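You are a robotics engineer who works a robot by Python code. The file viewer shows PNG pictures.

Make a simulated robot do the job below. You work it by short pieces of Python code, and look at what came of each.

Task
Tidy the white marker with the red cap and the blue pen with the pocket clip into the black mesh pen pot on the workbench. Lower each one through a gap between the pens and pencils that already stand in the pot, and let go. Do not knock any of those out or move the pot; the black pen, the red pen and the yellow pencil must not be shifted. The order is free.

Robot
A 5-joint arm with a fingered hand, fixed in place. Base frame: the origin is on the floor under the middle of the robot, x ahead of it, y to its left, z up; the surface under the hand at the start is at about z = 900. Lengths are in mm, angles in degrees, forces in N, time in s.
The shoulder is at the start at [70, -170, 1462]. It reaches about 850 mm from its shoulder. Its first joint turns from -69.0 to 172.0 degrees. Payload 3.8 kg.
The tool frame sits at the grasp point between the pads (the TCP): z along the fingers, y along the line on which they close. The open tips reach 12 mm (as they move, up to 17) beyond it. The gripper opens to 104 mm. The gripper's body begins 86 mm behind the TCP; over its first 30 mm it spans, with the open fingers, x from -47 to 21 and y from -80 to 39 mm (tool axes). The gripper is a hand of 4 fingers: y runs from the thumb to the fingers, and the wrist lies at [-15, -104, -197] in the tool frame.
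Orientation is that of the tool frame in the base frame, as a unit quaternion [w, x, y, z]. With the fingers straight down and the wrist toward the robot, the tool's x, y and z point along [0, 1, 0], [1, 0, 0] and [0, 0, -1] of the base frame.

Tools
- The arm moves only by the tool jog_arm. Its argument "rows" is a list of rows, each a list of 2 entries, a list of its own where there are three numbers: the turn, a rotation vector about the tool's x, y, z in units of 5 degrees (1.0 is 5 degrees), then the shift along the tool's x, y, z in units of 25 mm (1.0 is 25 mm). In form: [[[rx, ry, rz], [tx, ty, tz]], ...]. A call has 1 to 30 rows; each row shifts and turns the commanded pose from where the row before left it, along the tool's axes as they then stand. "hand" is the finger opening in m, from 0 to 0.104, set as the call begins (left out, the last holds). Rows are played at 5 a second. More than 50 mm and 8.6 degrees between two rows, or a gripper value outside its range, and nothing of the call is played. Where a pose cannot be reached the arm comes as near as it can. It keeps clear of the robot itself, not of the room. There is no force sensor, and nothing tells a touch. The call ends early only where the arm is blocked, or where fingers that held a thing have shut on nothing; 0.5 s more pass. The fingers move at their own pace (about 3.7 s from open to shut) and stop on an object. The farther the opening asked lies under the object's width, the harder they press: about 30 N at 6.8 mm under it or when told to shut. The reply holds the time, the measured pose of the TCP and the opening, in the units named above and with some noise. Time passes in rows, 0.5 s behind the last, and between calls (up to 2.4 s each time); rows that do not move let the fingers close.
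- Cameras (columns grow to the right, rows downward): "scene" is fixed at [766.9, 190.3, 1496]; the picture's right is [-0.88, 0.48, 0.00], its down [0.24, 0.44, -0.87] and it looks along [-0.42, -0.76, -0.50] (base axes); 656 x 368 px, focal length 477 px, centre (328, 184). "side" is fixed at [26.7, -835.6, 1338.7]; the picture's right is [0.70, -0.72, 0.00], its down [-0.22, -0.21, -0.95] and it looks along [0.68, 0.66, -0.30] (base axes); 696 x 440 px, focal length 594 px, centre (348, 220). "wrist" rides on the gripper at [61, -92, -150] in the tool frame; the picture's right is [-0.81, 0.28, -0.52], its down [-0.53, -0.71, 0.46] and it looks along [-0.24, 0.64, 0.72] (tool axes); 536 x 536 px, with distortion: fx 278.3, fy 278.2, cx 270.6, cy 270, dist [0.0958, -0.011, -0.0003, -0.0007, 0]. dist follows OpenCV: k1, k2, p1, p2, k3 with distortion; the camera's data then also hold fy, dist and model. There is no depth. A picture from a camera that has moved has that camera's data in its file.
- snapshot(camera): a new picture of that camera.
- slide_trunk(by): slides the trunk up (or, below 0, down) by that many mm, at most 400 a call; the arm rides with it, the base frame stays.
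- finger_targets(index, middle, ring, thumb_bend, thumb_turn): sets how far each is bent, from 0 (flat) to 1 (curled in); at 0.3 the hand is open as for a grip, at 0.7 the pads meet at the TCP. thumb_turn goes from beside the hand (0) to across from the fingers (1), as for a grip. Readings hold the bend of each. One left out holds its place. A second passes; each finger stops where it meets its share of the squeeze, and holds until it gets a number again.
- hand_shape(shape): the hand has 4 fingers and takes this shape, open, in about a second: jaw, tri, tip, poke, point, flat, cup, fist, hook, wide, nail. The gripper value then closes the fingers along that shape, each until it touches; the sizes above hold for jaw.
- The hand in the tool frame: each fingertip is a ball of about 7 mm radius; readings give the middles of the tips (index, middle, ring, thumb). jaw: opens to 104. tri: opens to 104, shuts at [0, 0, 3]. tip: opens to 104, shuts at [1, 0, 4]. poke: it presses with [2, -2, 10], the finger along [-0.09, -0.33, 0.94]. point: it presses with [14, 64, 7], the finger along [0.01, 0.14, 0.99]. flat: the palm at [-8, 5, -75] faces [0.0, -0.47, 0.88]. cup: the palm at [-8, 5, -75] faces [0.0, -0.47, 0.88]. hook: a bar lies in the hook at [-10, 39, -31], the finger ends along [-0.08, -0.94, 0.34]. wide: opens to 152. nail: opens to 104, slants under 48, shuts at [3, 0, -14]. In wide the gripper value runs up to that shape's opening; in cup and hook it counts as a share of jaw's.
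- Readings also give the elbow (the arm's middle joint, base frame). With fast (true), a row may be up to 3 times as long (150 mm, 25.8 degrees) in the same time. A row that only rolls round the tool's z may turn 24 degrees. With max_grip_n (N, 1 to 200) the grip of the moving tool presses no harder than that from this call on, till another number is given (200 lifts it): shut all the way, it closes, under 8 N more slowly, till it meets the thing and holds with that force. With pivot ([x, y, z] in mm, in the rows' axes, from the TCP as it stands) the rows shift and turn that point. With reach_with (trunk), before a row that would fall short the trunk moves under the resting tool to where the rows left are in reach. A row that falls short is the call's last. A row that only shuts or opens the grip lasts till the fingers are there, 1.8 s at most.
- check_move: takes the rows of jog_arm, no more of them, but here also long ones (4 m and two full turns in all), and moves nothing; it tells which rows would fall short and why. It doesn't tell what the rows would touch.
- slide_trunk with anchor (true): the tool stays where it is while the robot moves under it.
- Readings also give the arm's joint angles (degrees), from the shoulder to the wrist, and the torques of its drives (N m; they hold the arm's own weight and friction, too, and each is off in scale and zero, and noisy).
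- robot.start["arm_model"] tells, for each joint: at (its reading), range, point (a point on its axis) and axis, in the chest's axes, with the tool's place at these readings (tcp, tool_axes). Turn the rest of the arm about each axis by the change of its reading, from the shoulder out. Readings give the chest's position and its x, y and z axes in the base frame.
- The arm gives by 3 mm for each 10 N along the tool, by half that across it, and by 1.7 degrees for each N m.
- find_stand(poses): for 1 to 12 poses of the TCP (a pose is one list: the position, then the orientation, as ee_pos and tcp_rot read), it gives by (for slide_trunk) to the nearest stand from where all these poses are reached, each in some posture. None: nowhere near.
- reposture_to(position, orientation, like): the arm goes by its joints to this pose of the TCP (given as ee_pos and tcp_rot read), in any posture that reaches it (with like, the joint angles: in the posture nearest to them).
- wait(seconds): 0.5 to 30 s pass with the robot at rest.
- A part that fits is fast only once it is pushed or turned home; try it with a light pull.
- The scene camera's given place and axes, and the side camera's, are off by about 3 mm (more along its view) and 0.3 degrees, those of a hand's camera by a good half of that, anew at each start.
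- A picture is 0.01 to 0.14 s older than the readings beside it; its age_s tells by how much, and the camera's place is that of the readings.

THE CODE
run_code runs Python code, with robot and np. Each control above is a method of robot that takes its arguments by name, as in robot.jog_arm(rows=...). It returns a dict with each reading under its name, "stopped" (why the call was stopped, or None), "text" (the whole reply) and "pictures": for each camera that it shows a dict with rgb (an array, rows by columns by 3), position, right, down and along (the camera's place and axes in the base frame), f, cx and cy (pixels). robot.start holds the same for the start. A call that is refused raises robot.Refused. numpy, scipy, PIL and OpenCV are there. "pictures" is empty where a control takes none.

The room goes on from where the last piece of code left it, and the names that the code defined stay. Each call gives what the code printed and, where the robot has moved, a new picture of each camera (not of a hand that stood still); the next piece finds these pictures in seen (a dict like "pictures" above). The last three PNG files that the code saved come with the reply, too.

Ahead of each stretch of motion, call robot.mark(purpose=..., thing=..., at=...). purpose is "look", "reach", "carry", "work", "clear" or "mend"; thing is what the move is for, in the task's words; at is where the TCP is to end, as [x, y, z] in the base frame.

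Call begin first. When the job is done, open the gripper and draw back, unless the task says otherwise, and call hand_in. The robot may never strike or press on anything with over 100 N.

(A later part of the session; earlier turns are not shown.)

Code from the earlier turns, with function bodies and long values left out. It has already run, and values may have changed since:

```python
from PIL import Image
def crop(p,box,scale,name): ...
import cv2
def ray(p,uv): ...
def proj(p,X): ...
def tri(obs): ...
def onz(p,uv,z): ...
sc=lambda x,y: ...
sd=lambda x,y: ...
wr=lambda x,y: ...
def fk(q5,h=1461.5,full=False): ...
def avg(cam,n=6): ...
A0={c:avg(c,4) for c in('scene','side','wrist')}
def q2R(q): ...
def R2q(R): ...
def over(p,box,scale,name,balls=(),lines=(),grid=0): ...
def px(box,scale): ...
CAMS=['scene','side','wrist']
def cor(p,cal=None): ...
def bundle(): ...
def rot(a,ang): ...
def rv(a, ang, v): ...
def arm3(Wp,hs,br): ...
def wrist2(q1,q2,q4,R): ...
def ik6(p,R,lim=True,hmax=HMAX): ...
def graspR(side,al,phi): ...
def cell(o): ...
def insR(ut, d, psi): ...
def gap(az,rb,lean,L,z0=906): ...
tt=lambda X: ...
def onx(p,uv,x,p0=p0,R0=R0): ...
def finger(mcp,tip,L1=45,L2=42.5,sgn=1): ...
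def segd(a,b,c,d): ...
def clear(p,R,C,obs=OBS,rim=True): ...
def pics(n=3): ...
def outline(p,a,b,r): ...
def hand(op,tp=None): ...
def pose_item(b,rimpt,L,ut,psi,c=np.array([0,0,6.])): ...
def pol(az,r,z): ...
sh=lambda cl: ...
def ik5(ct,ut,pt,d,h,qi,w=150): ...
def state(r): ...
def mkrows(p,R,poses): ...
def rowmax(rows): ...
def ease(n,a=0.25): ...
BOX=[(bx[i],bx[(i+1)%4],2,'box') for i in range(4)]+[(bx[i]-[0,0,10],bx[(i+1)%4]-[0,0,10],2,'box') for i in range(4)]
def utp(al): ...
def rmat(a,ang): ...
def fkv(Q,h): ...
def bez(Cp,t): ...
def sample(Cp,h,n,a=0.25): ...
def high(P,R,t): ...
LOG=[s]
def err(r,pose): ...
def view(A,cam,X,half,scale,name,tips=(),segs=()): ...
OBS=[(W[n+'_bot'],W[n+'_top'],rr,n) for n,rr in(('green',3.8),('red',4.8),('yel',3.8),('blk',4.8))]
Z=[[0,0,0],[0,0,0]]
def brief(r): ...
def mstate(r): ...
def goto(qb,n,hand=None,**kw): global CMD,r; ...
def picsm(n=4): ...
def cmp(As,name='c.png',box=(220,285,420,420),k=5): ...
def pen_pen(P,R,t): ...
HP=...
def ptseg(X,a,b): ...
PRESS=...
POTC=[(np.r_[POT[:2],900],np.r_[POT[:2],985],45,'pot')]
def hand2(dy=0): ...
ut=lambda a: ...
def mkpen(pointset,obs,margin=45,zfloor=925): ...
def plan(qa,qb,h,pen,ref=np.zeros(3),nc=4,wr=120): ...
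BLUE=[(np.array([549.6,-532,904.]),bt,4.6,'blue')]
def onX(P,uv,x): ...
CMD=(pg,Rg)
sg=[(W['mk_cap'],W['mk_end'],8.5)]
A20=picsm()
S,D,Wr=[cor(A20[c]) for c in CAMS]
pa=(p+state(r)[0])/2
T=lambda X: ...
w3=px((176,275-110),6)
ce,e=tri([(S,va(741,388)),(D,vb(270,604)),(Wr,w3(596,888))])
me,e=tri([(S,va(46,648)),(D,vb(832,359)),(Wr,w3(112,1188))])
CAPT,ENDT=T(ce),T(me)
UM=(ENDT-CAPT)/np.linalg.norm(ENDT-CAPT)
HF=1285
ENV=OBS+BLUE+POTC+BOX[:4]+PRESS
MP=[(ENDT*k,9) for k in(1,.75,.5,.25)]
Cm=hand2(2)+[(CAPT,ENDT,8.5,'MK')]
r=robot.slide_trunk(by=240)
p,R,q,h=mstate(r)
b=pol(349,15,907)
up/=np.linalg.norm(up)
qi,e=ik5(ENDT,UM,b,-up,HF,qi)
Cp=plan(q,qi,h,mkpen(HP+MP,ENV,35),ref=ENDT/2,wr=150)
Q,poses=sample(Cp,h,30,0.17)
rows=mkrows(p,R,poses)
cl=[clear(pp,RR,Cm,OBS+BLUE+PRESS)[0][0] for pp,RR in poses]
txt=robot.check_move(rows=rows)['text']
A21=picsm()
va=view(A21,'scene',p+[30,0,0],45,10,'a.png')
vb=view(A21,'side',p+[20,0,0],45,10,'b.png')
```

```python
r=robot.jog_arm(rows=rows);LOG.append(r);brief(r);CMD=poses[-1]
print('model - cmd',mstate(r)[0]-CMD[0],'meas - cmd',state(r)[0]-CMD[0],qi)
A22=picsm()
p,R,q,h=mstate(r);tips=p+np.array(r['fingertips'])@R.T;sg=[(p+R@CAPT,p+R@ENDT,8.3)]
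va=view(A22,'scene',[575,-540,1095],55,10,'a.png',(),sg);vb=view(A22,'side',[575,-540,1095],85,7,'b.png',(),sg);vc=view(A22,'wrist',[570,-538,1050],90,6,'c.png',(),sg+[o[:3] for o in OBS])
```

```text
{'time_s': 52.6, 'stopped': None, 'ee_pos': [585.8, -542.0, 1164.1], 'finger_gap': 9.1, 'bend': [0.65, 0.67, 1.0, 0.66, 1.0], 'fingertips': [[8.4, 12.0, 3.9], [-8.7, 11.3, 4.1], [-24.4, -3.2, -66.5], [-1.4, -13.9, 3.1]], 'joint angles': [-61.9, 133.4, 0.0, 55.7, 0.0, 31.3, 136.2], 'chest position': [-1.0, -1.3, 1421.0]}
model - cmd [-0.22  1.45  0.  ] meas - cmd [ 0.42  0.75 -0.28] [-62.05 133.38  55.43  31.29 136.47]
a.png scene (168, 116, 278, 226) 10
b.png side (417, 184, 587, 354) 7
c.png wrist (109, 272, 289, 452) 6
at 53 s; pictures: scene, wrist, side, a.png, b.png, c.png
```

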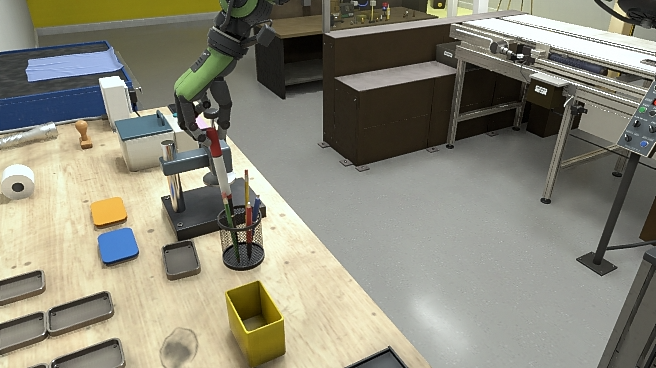

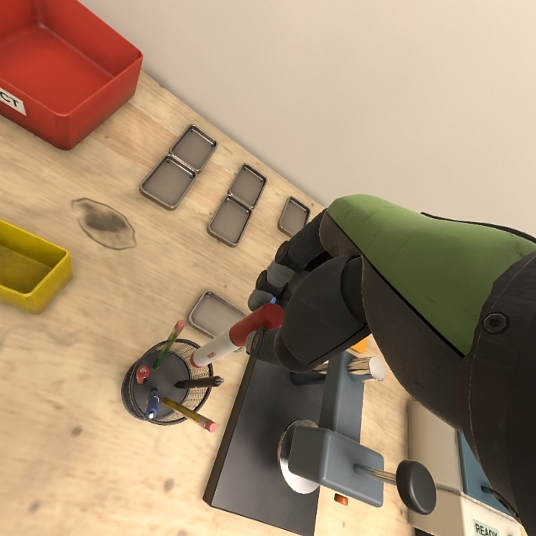

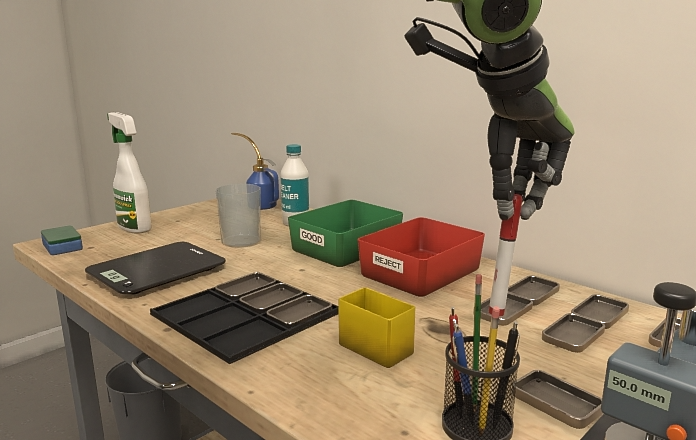

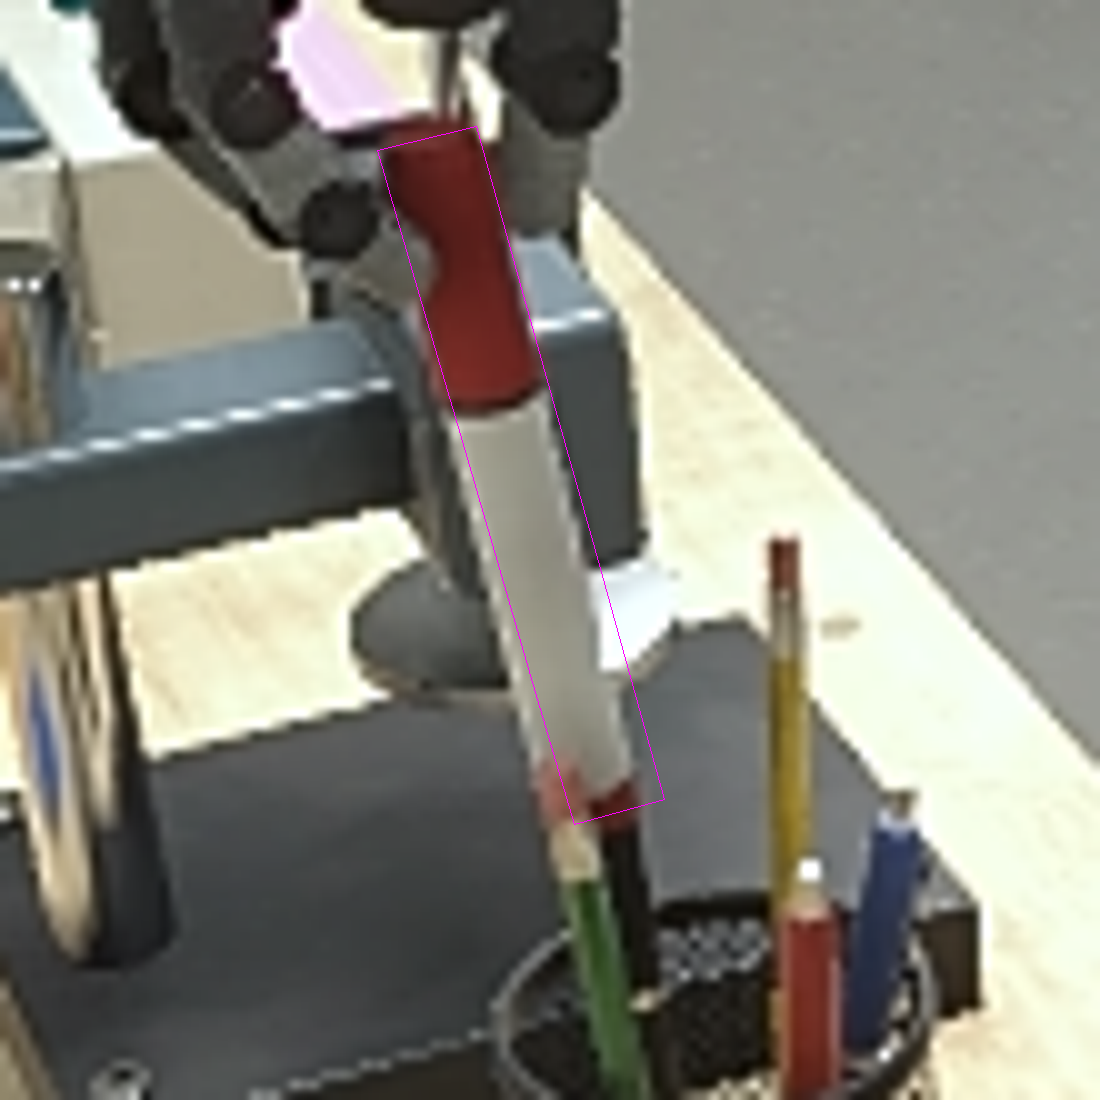

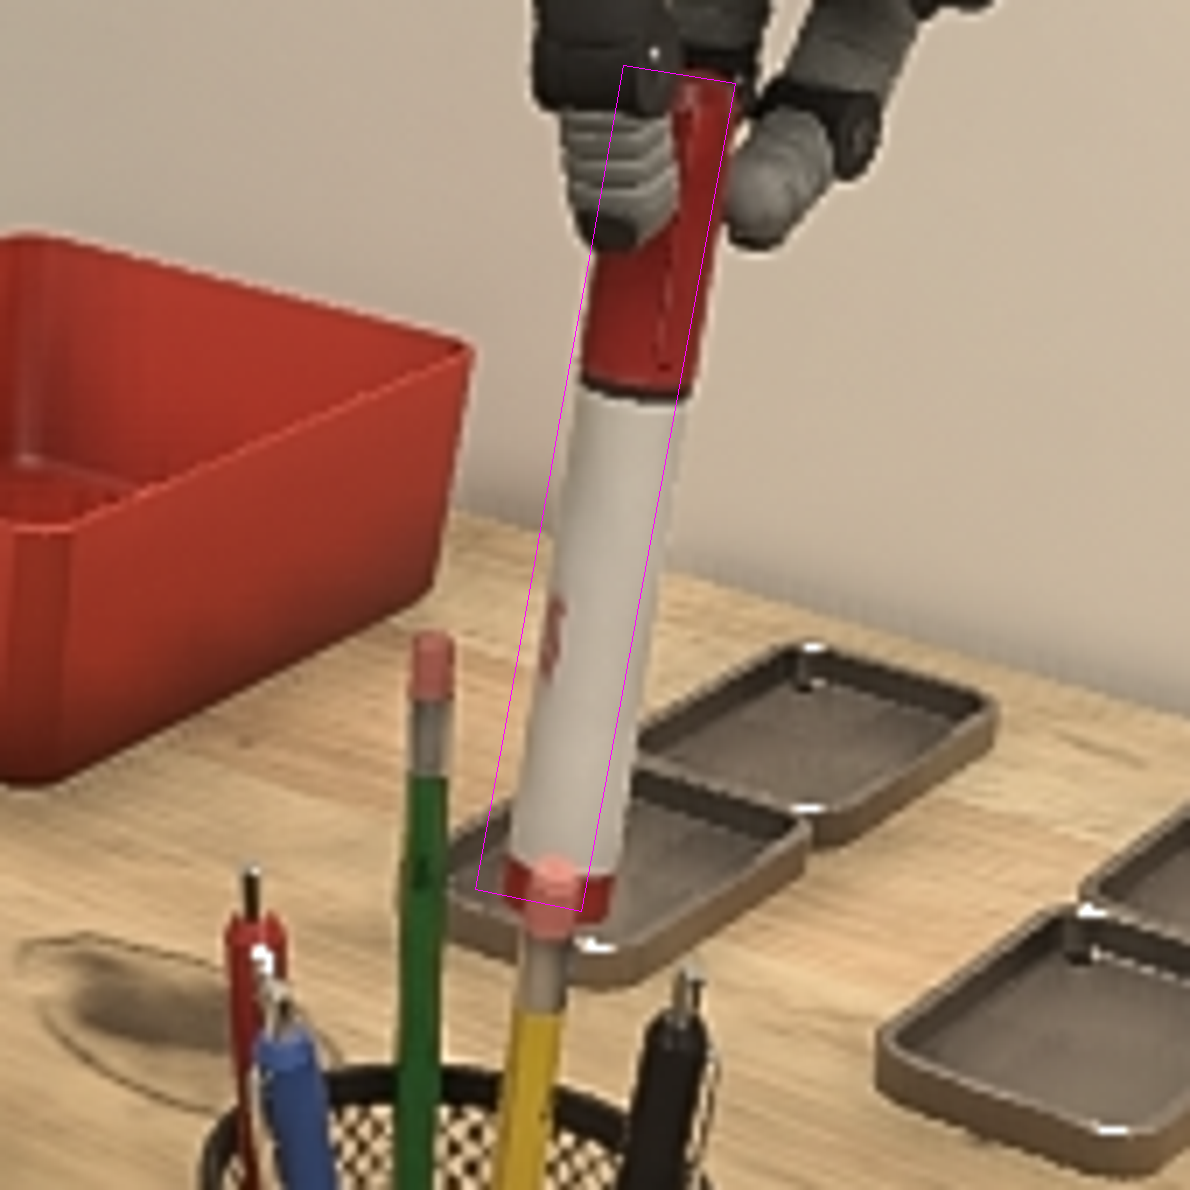

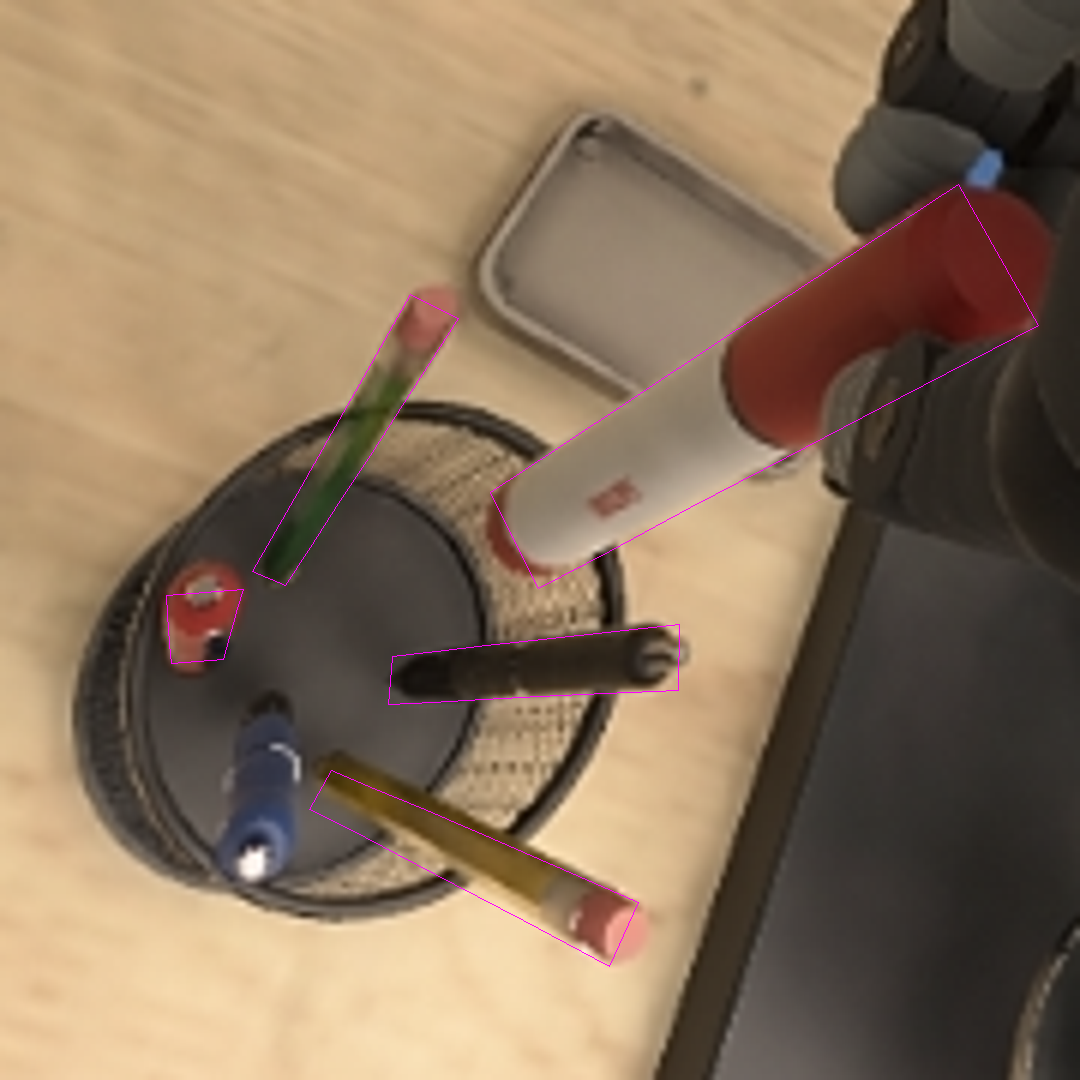

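```python
S,D,Wr=[cor(A22[c]) for c in CAMS]
T=lambda X:R.T@(X-p)
me,e=tri([(S,va(595,810)),(D,vb(556,905)),(Wr,vc(525,531))]);print('end',me,e,T(me))
mr,e=tri([(S,va(494,385)),(D,vb(636,380))]);print('ring',mr,e,T(mr))
ce,e=tri([(S,va(430,135)),(D,vb(688,78)),(Wr,vc(1000,252))]);print('cap',ce,e,T(ce),np.linalg.norm(me-ce))
CAPT,ENDT=T(ce),T(me);UM=(ENDT-CAPT)/np.linalg.norm(ENDT-CAPT);print(UM)
for n,uv in(('green',(270,583)),('blk',(392,680)),('blue',(272,692)),('yel',(315,765))): print(n,onz(Wr,vc(*uv),904))
for az,rb in((349,15),(349,17),(347,19)):
    b=pol(az,rb,908);up=pol(345,27.5,997)-b;up/=np.linalg.norm(up)
    q3,e=ik5(ENDT,UM,b,-up,HF,qi);pi,Ri=fk(q3,HF)
    print(b,q3,round(e,2),pi,sh(clear(pi,Ri,hand2(6),OBS+BLUE)),sh(clear(pi,Ri,[(CAPT,ENDT,8.4,'MK')],OBS+BLUE)))
def pair(A,B,cam,box,k,name):
    Image.fromarray(np.hstack([cv2.resize(X[cam]['rgb'][box[1]:box[3],box[0]:box[2]],None,fx=k,fy=k,interpolation=cv2.INTER_CUBIC) for X in(A,B)])).save(name)
pair(A0,A22,'side',(430,265,530,440),6,'a.png')
```

```text
end [ 573.15 -537.56 1042.33] [array([0.49, 0.36]), array([-0.64, -0.28]), array([ 1.69, -0.48])] [  4.1    2.25 122.61]
ring [ 581.32 -540.71 1129.08] [array([0.09, 0.06]), array([ 0.11, -0.11])] [ 0.68  0.32 35.5 ]
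cap [ 587.25 -541.27 1176.2 ] [array([-0.38,  0.22]), array([-0.63, -0.3 ]), array([0.56, 1.  ])] [  0.06   0.68 -11.98] 134.65929903364497
[0.03 0.01 1.  ]
green [ 571.03 -519.84  904.  ]
blk [ 562.21 -553.04  904.  ]
blue [ 552.23 -530.95  904.  ]
yel [ 542.64 -545.99  904.  ]
[ 570.54 -536.59  908.  ] [-63.57 134.29  52.49  34.59 138.9 ] 0.0 [ 585.85 -542.75 1029.58] [(11.8, 'th3', 'blk'), (13.6, 'th2', 'blk'), (18.2, 'idx3', 'rim')] [(2.4, 'MK', 'rim'), (5.2, 'MK', 'blk'), (5.5, 'MK', 'green')]
[ 572.5  -536.97  908.  ] [-62.28 133.5   54.6   32.46 137.77] 0.0 [ 585.17 -542.63 1029.91] [(11.8, 'th3', 'blk'), (13.7, 'th2', 'blk'), (18.6, 'idx3', 'rim')] [(2.3, 'MK', 'rim'), (5.8, 'MK', 'green'), (5.9, 'MK', 'blk')]
[ 574.32 -538.    908.  ] [-61.04 132.77  56.67  30.36 135.98] 0.0 [ 584.53 -542.27 1030.2 ] [(11.7, 'th3', 'blk'), (14.0, 'th2', 'blk'), (19.0, 'idx3', 'rim')] [(2.2, 'MK', 'rim'), (6.2, 'MK', 'blk'), (7.0, 'MK', 'green')]
at 53 s; pictures: a.png
```

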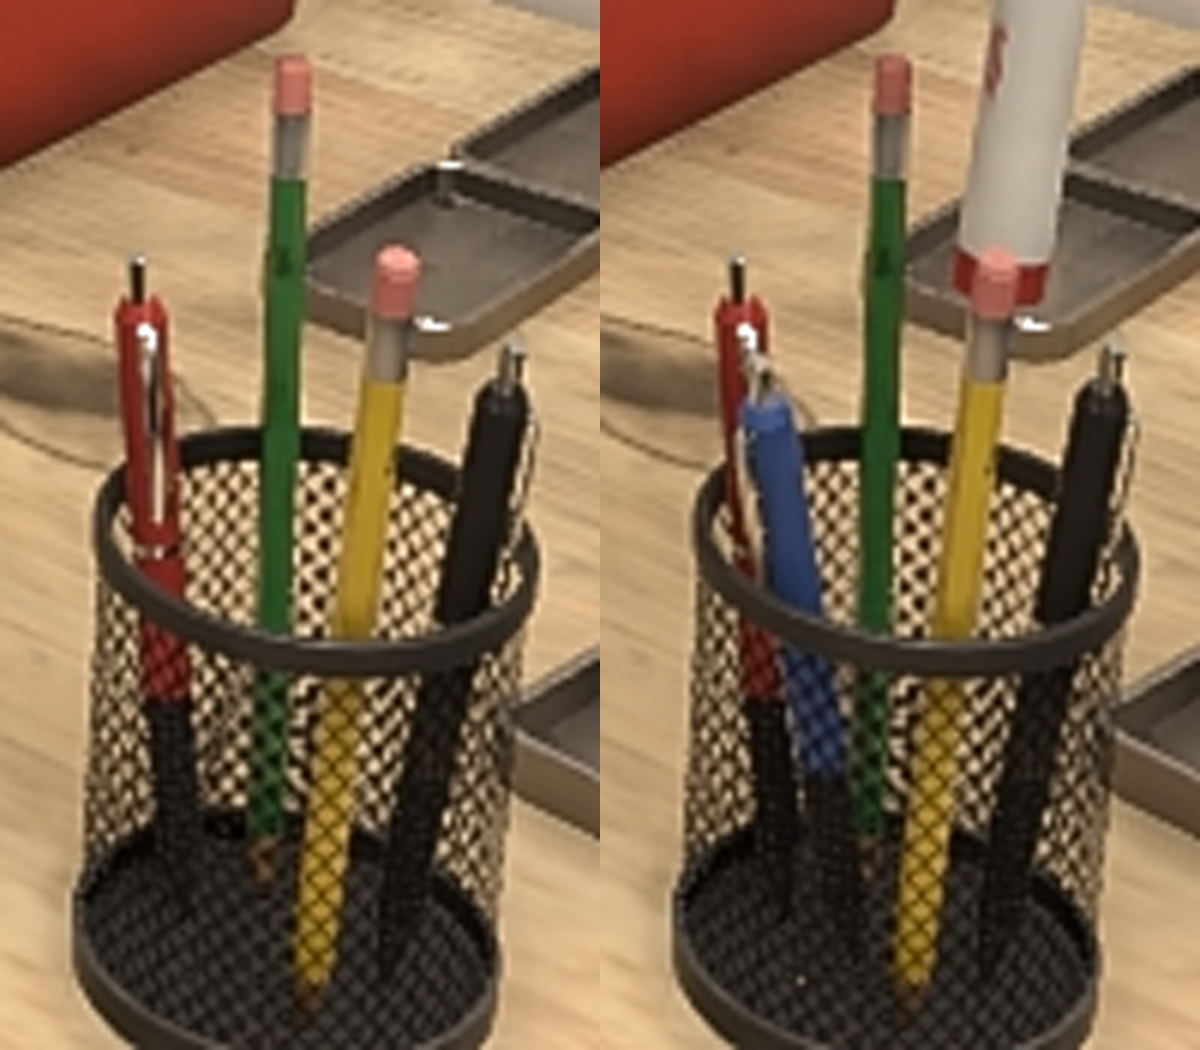

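```python
dz=909.5-me[2]
for d_ in(-60,-90,-110,dz): print(d_,sh(clear(p+[0,0,d_],R,hand2(2),OBS+BLUE+PRESS)),sh(clear(p+[0,0,d_],R,[(CAPT,ENDT,8.4,'MK')],OBS+BLUE)))
robot.mark(purpose="carry",thing="white marker with the red cap",at=(p+[0,0,dz]).round().tolist())
r=robot.slide_trunk(by=float(dz));LOG.append(r);brief(r)
A23=picsm()
p,R,q,h=mstate(r);tips=p+np.array(r['fingertips'])@R.T;sg=[(p+R@CAPT,p+R@ENDT,8.3)];print(sg)
va=view(A23,'scene',[570,-540,995],60,9,'a.png',(),sg);vb=view(A23,'side',[570,-540,995],85,7,'b.png',(),sg);vc=view(A23,'wrist',[570,-538,990],110,5,'c.png',(),sg)
```

```text
-60 [(28.2, 'idx3', 'green'), (36.8, 'th3', 'green'), (38.3, 'idx2', 'green')] [(10.3, 'MK', 'rim'), (12.0, 'MK', 'blk'), (13.8, 'MK', 'green')]
-90 [(18.9, 'idx3', 'green'), (23.4, 'idx2', 'green'), (26.5, 'th3', 'blk')] [(6.8, 'MK', 'rim'), (9.4, 'MK', 'blk'), (10.6, 'MK', 'green')]
-110 [(16.1, 'th3', 'blk'), (17.9, 'idx3', 'green'), (22.5, 'idx2', 'green')] [(5.0, 'MK', 'rim'), (7.7, 'MK', 'blk'), (8.7, 'MK', 'green')]
-132.8299541409424 [(13.4, 'th3', 'blk'), (14.7, 'th2', 'blk'), (17.1, 'idx3', 'green')] [(2.3, 'MK', 'rim'), (5.9, 'MK', 'blk'), (6.6, 'MK', 'green')]
{'time_s': 54.7, 'stopped': None, 'ee_pos': [585.9, -541.5, 1032.9], 'finger_gap': 9.2, 'bend': [0.65, 0.67, 1.0, 0.66, 1.0], 'fingertips': [[8.8, 13.2, 3.8], [-8.7, 11.3, 4.1], [-24.4, -3.2, -66.5], [0.2, -14.0, 2.3]], 'joint angles': [-61.7, 133.4, 0.0, 55.6, 0.0, 31.3, 136.4], 'chest position': [-0.7, -0.9, 1288.2]}
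[(array([ 588.47, -541.72, 1045.73]), array([ 575.03, -537.87,  911.8 ]), 8.3)]
a.png scene (171, 157, 291, 277) 9
b.png side (408, 267, 578, 437) 7
c.png wrist (115, 241, 335, 461) 5
at 55 s; pictures: scene, wrist, side, a.png, b.png, c.png
```

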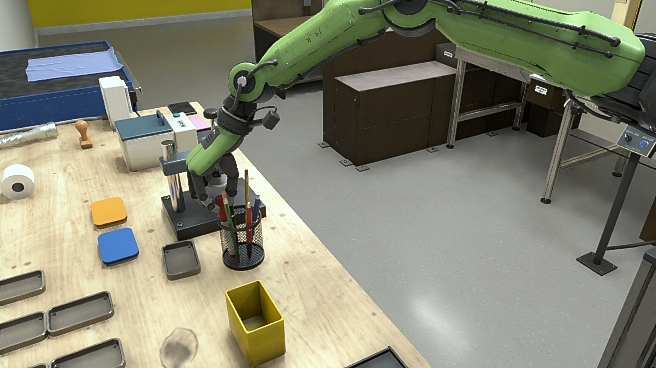

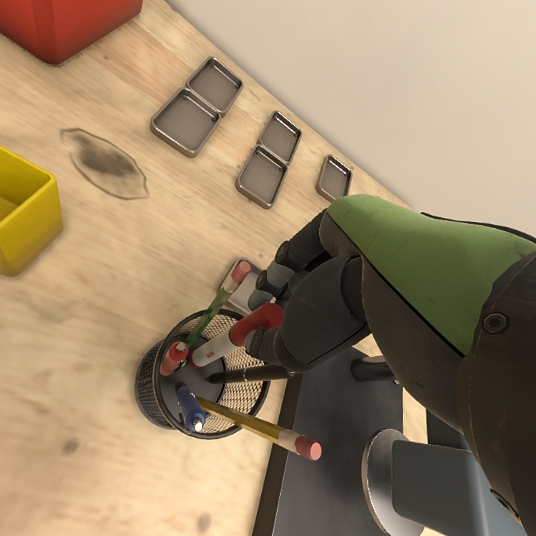

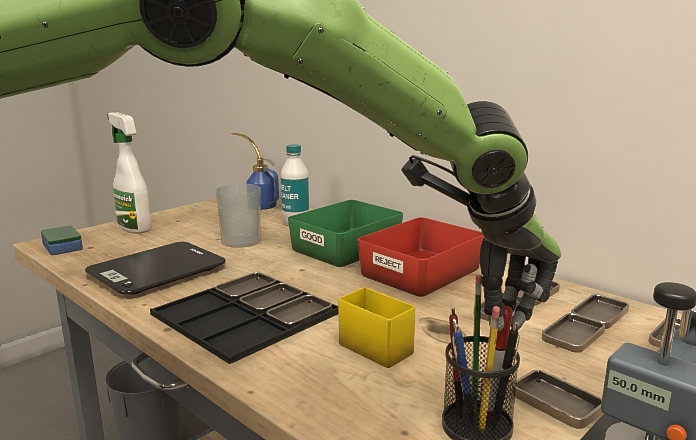

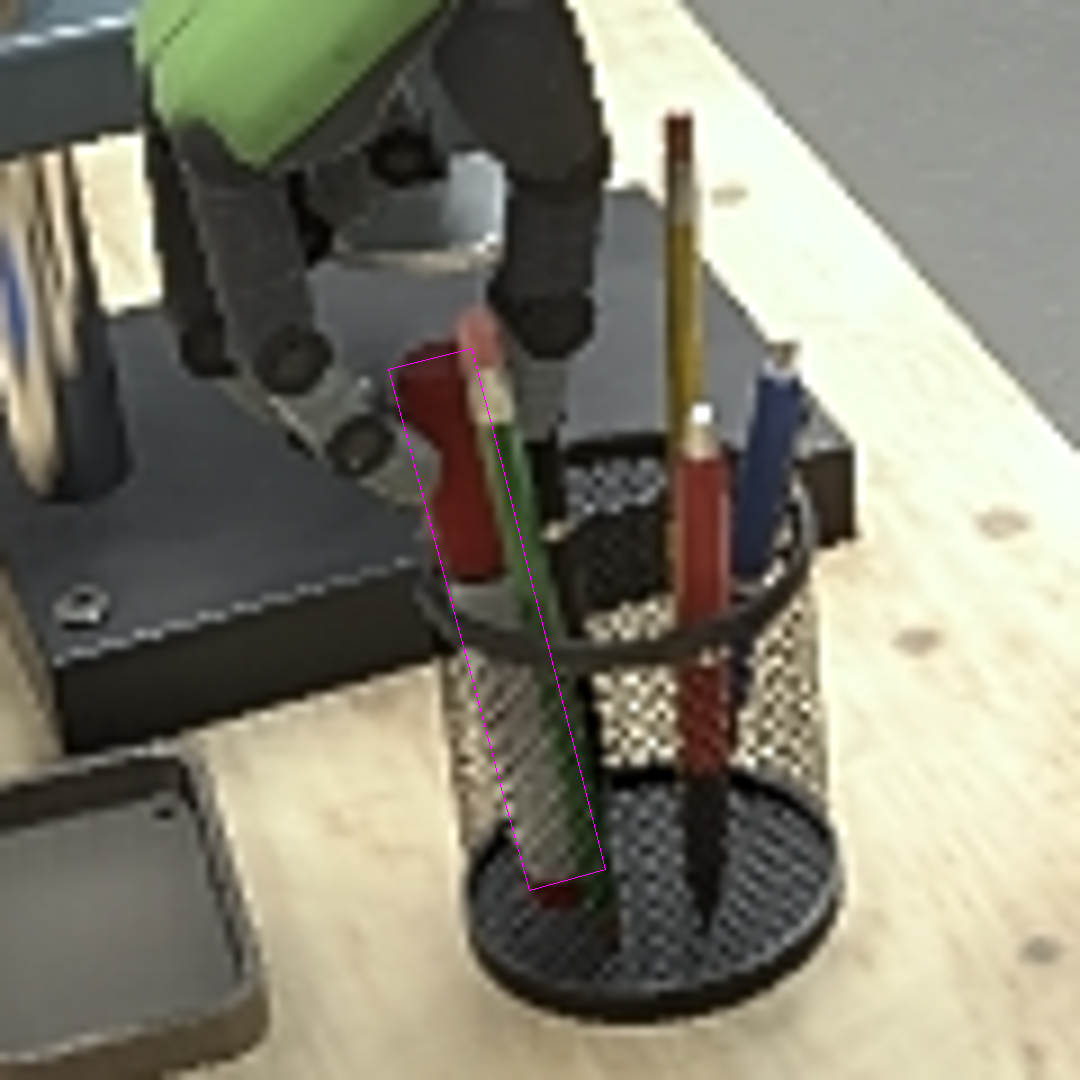

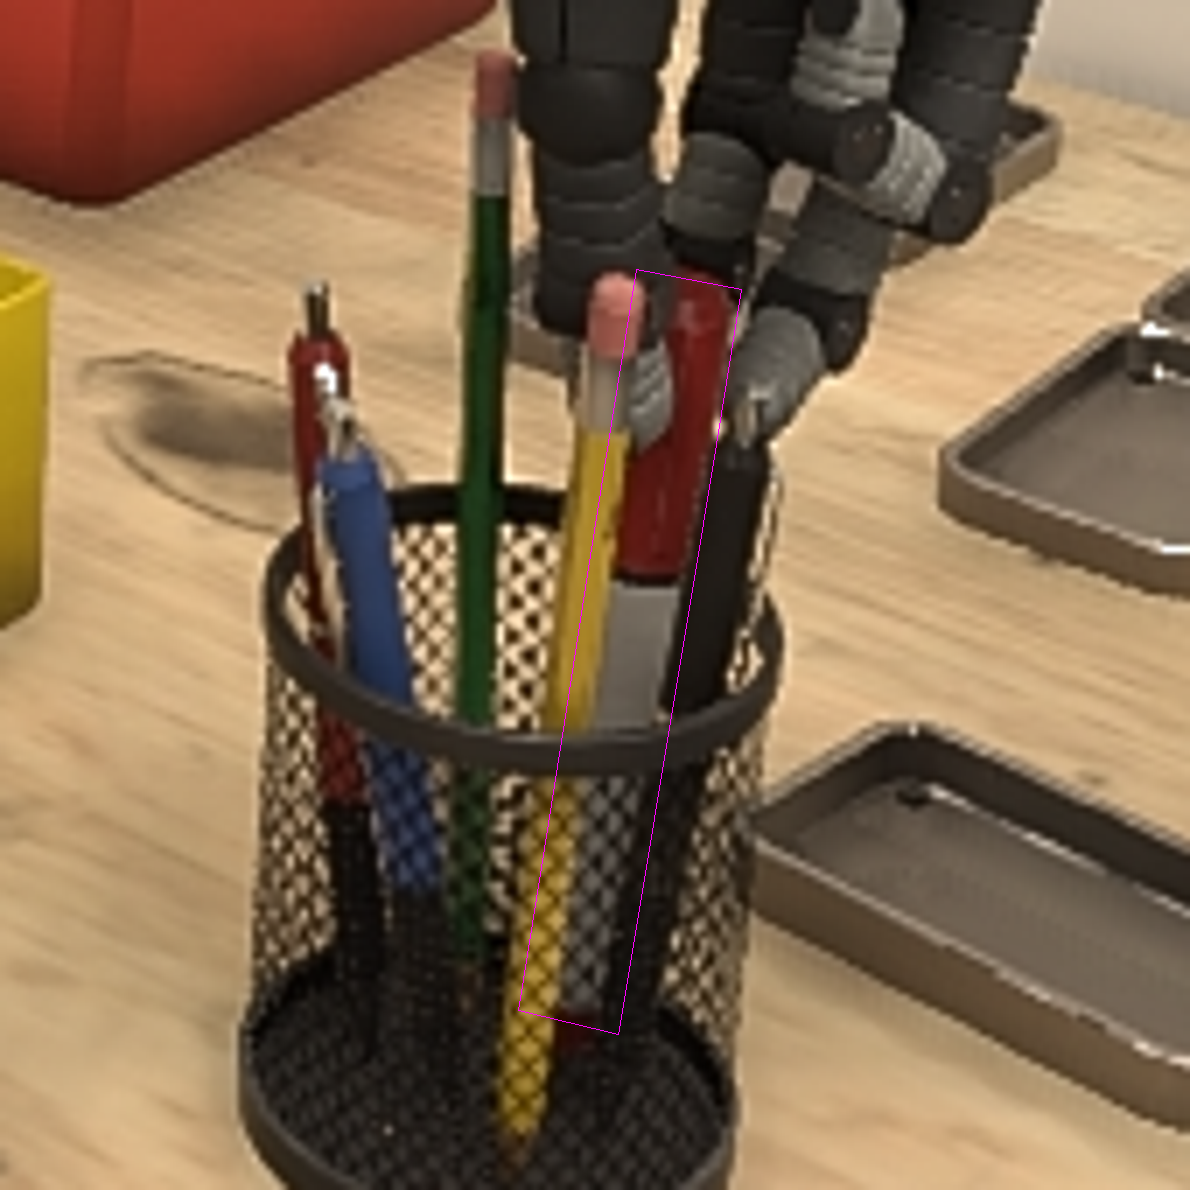

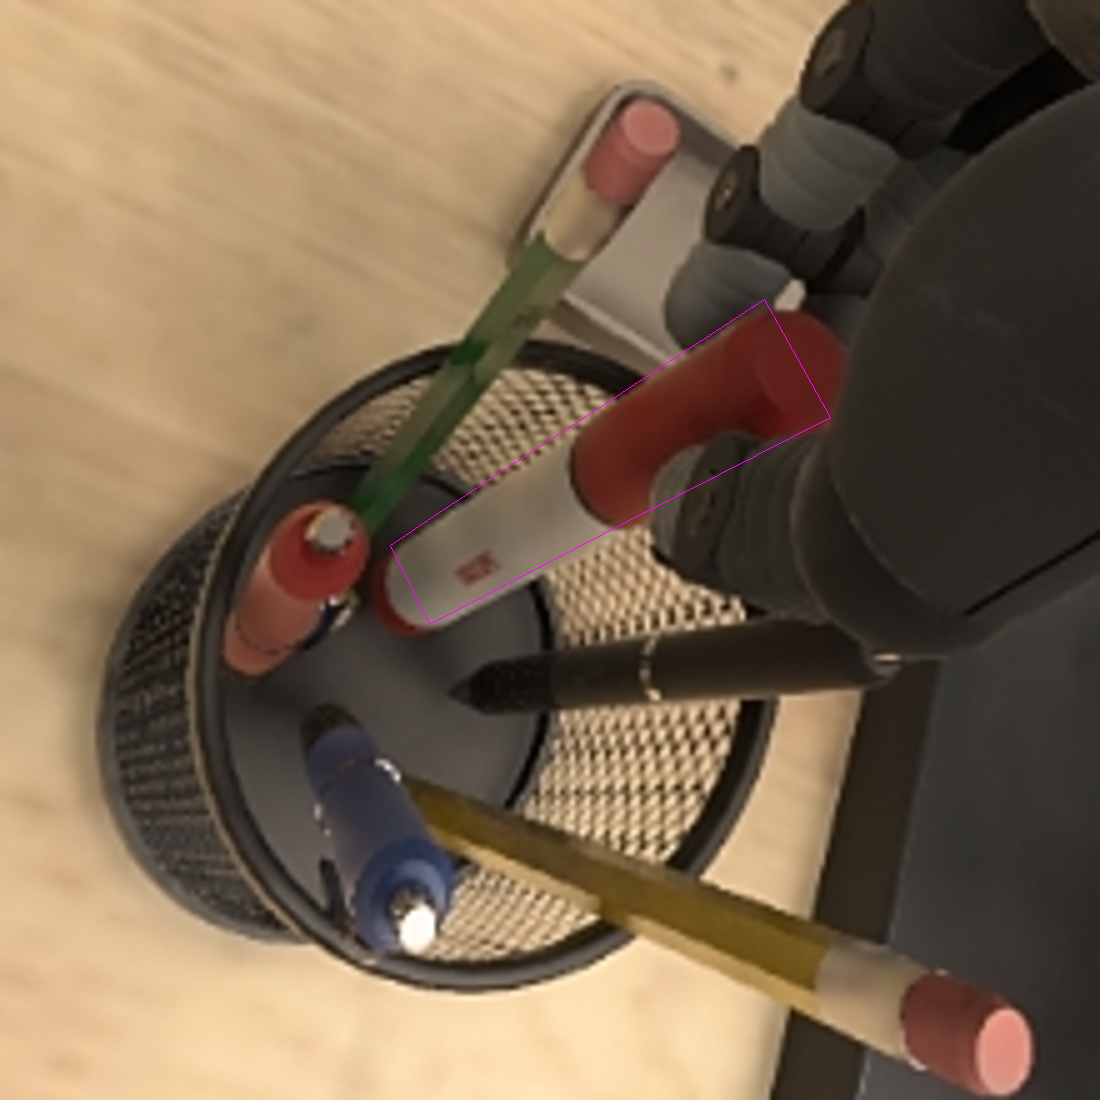

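```python
robot.mark(purpose="clear",thing="white marker with the red cap",at=(p+[0,0,140]).round().tolist())
ql,e=ik5(np.zeros(3),UM,p+[0,0,-2.5],R@UM,h,q)
r=robot.jog_arm(rows=mkrows(p,R,[fk(ql,h)])+[Z]*4,hand=0.022);LOG.append(r);brief(r)
A24=picsm()
p,R,q,h=mstate(r)
va=view(A24,'scene',[570,-540,995],60,9,'a.png');vb=view(A24,'side',[570,-540,995],85,7,'b.png');vc=view(A24,'wrist',[570,-538,990],110,5,'c.png')
for d_ in(0,15,30,50): print(sh(clear(p+[0,0,d_],R,hand2(8),OBS+BLUE+PRESS)))
```

```text
{'time_s': 56.1, 'stopped': None, 'ee_pos': [586.2, -543.0, 1029.3], 'finger_gap': 19.5, 'bend': [0.61, 0.61, 0.96, 0.62, 1.0], 'fingertips': [[9.3, 18.0, 3.8], [-8.7, 17.6, 3.5], [-24.9, -6.7, -55.4], [0.5, -18.9, 3.0]], 'joint angles': [-61.8, 133.3, 0.0, 56.0, 0.0, 30.8, 136.8], 'chest position': [-0.5, -1.3, 1288.2]}
a.png scene (171, 157, 291, 277) 9
b.png side (408, 267, 578, 437) 7
c.png wrist (119, 240, 339, 460) 5
[(13.0, 'th3', 'blk'), (15.6, 'th2', 'blk'), (20.4, 'idx3', 'rim')]
[(14.5, 'th3', 'blk'), (21.2, 'idx3', 'green'), (22.0, 'th2', 'blk')]
[(18.6, 'th3', 'blk'), (21.6, 'idx3', 'green'), (27.2, 'idx2', 'green')]
[(22.2, 'idx3', 'green'), (29.3, 'idx2', 'green'), (30.2, 'th3', 'green')]
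at 56 s; pictures: scene, wrist, side, a.png, b.png, c.png
```

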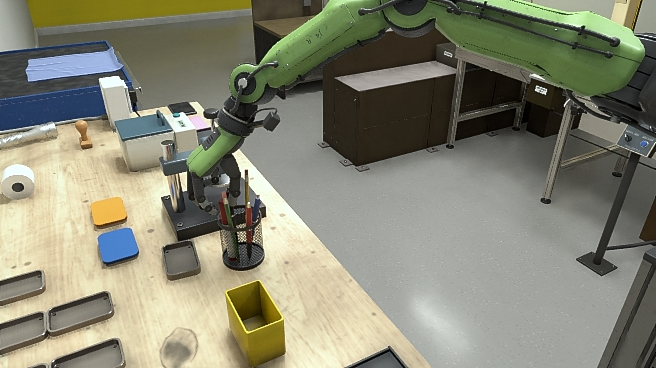

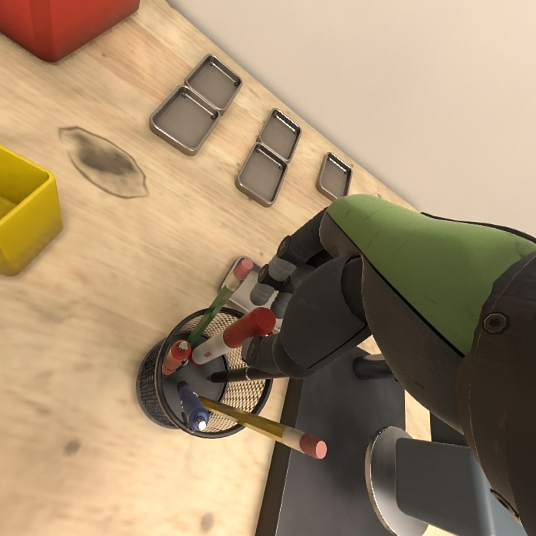

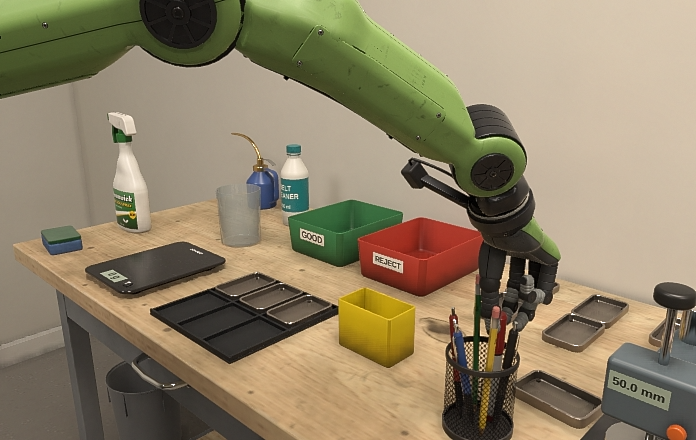

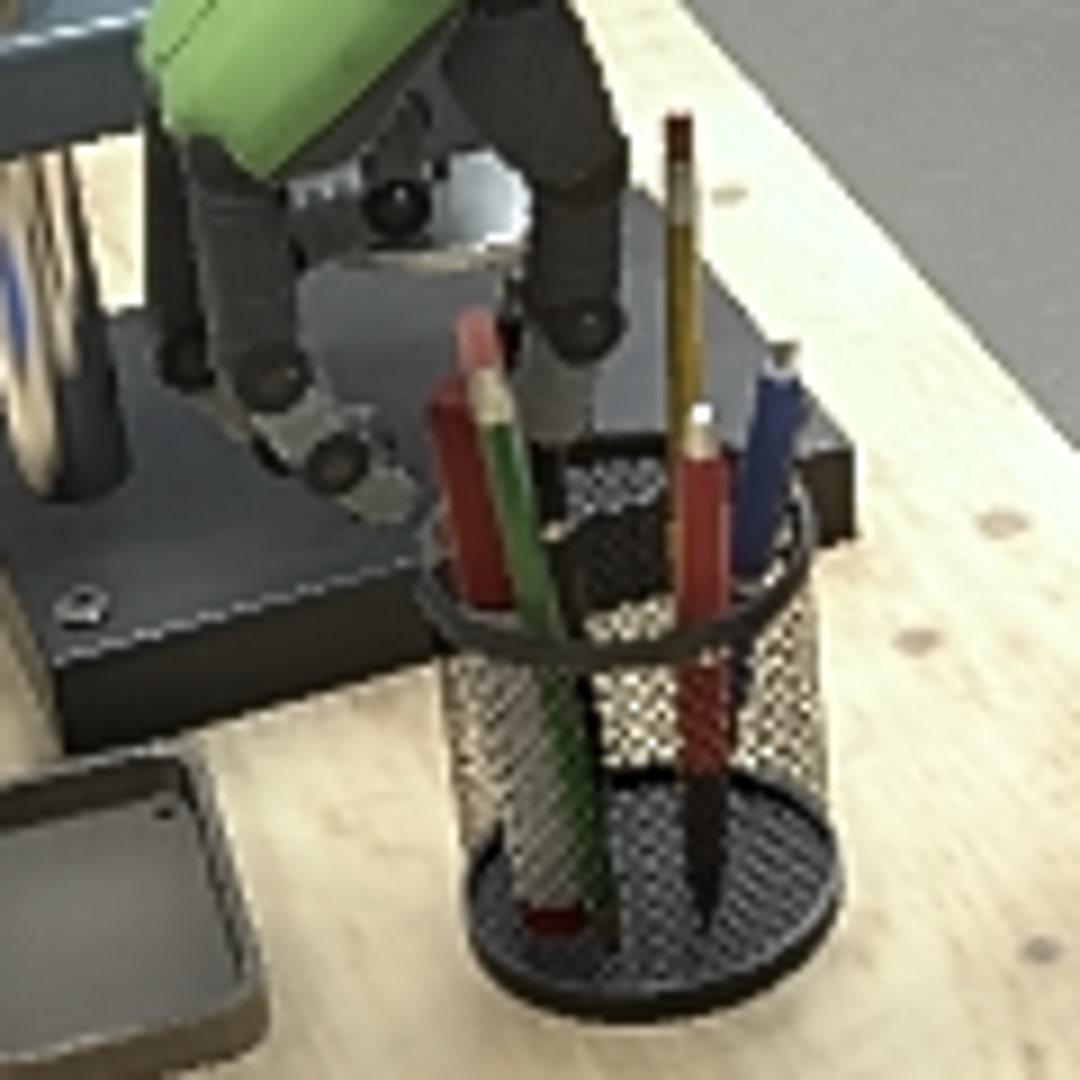

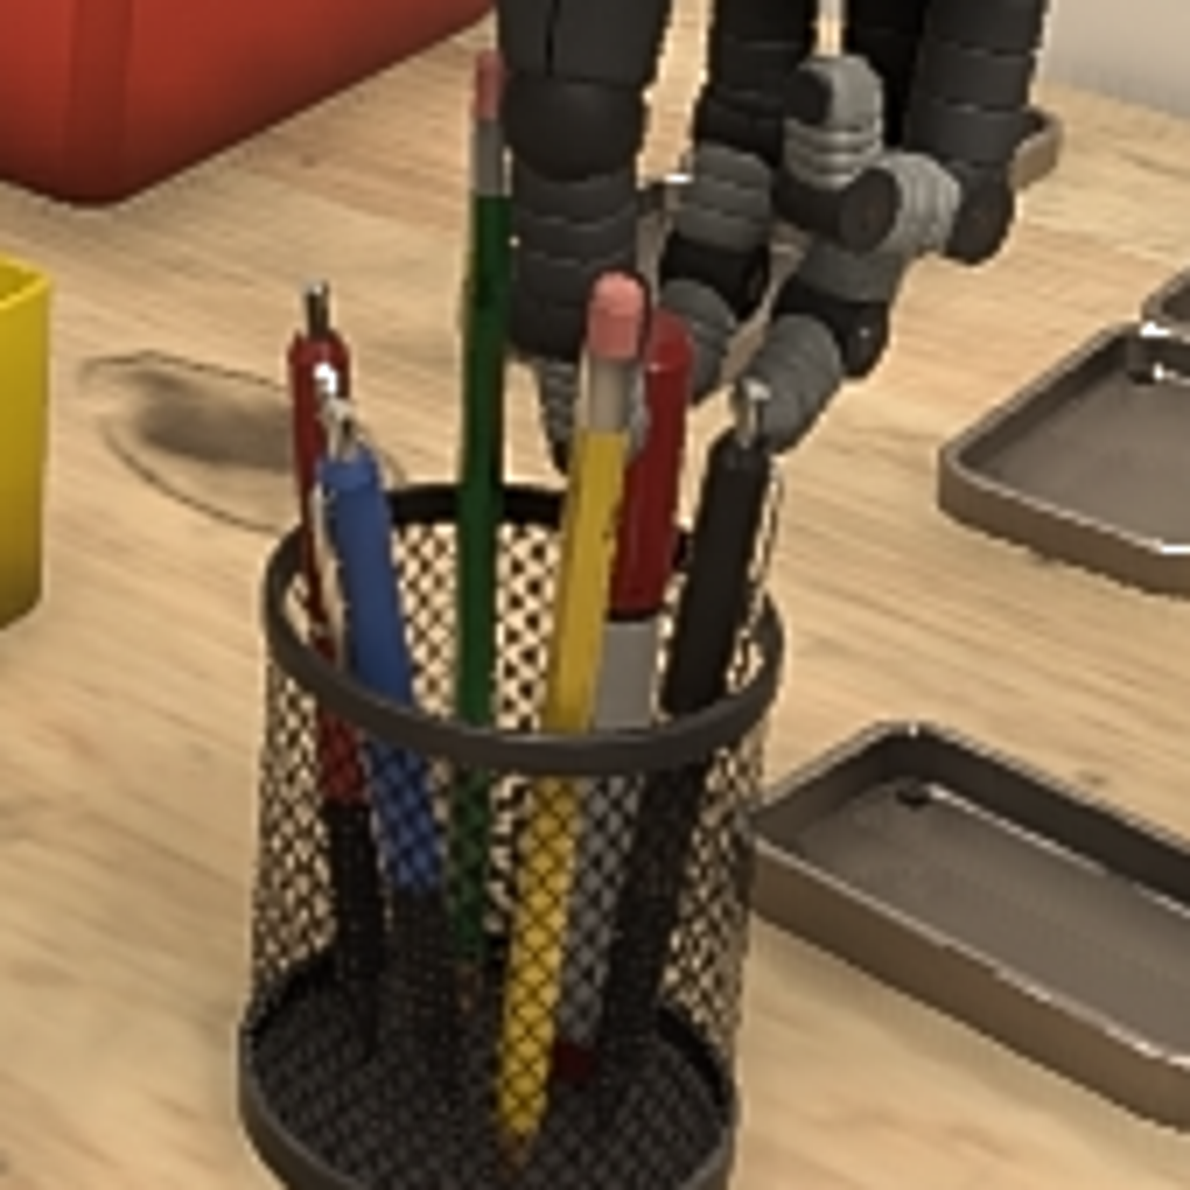

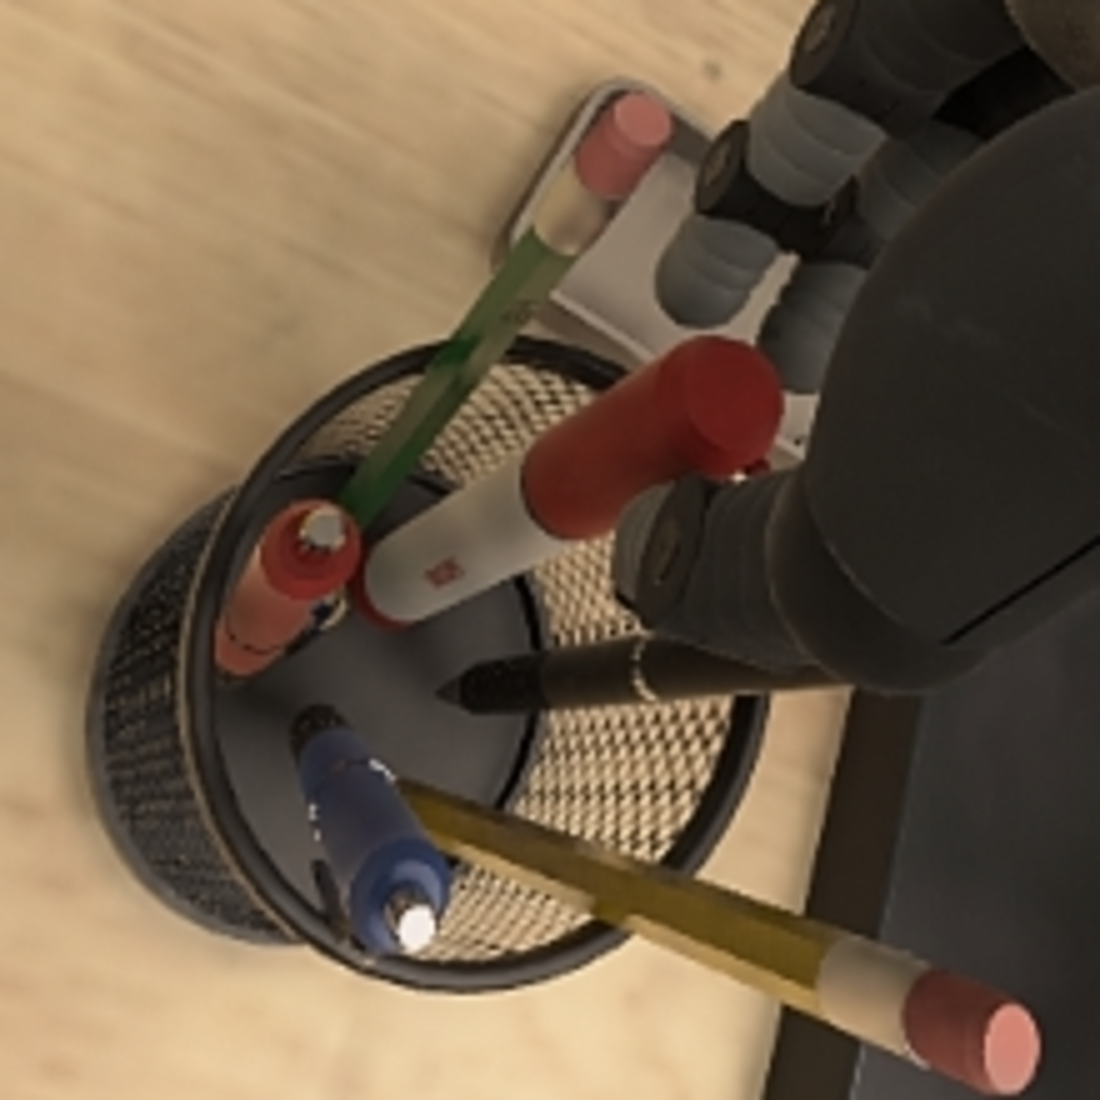

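```python
robot.mark(purpose="clear",thing="white marker with the red cap",at=(p+[-35,20,165]).round().tolist())
r=robot.slide_trunk(by=115);LOG.append(r);brief(r)
p,R,q,h=mstate(r)
qe,e=ik5(np.zeros(3),UM,p+[-35,20,50],np.array([0,0,-1.]),h,q);print(qe,e)
poses=[fk(q+(qe-q)*t,h) for t in ease(11,0.35)]
print([clear(a,b,hand2(48),OBS+BLUE+PRESS)[0][0] for a,b in poses])
assert e<1
r=robot.jog_arm(rows=mkrows(p,R,poses),hand=0.104);LOG.append(r);brief(r)
A25=picsm()
pair(A0,A25,'side',(430,265,530,440),6,'a.png');pair(A0,A25,'scene',(205,160,305,368),5,'b.png')
vc=view(A25,'wrist',[556,-534,1000],75,6,'c.png',(),[o[:3] for o in OBS])
```

```text
{'time_s': 58.0, 'stopped': None, 'ee_pos': [584.6, -542.1, 1143.6], 'finger_gap': 19.5, 'bend': [0.61, 0.61, 0.95, 0.62, 1.0], 'fingertips': [[9.3, 18.0, 3.8], [-8.7, 17.6, 3.5], [-24.9, -6.7, -55.4], [0.5, -18.9, 3.0]], 'joint angles': [-62.0, 133.3, 0.0, 56.0, 0.0, 30.6, 136.9], 'chest position': [1.5, -0.3, 1403.0]}
[-46.93 124.7   64.67  40.04 105.87] 1.4373023797768351e-11
[np.float64(67.4), np.float64(70.5), np.float64(75.2), np.float64(78.7), np.float64(81.3), np.float64(84.9), np.float64(89.5), np.float64(94.9), np.float64(100.3), np.float64(104.2), np.float64(105.6)]
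{'time_s': 61.0, 'stopped': None, 'ee_pos': [549.9, -522.4, 1194.3], 'finger_gap': 101.4, 'bend': [0.31, 0.3, 0.95, 0.3, 0.97], 'fingertips': [[8.3, 58.3, 2.9], [-8.8, 59.2, 3.9], [-24.9, -6.7, -55.4], [0.5, -60.3, 1.6]], 'joint angles': [-47.0, 124.8, 0.0, 64.6, 0.0, 40.1, 106.2], 'chest position': [1.3, -0.1, 1403.0]}
c.png wrist (111, 305, 261, 455) 6
at 61 s; pictures: scene, wrist, side, a.png, b.png, c.png
```

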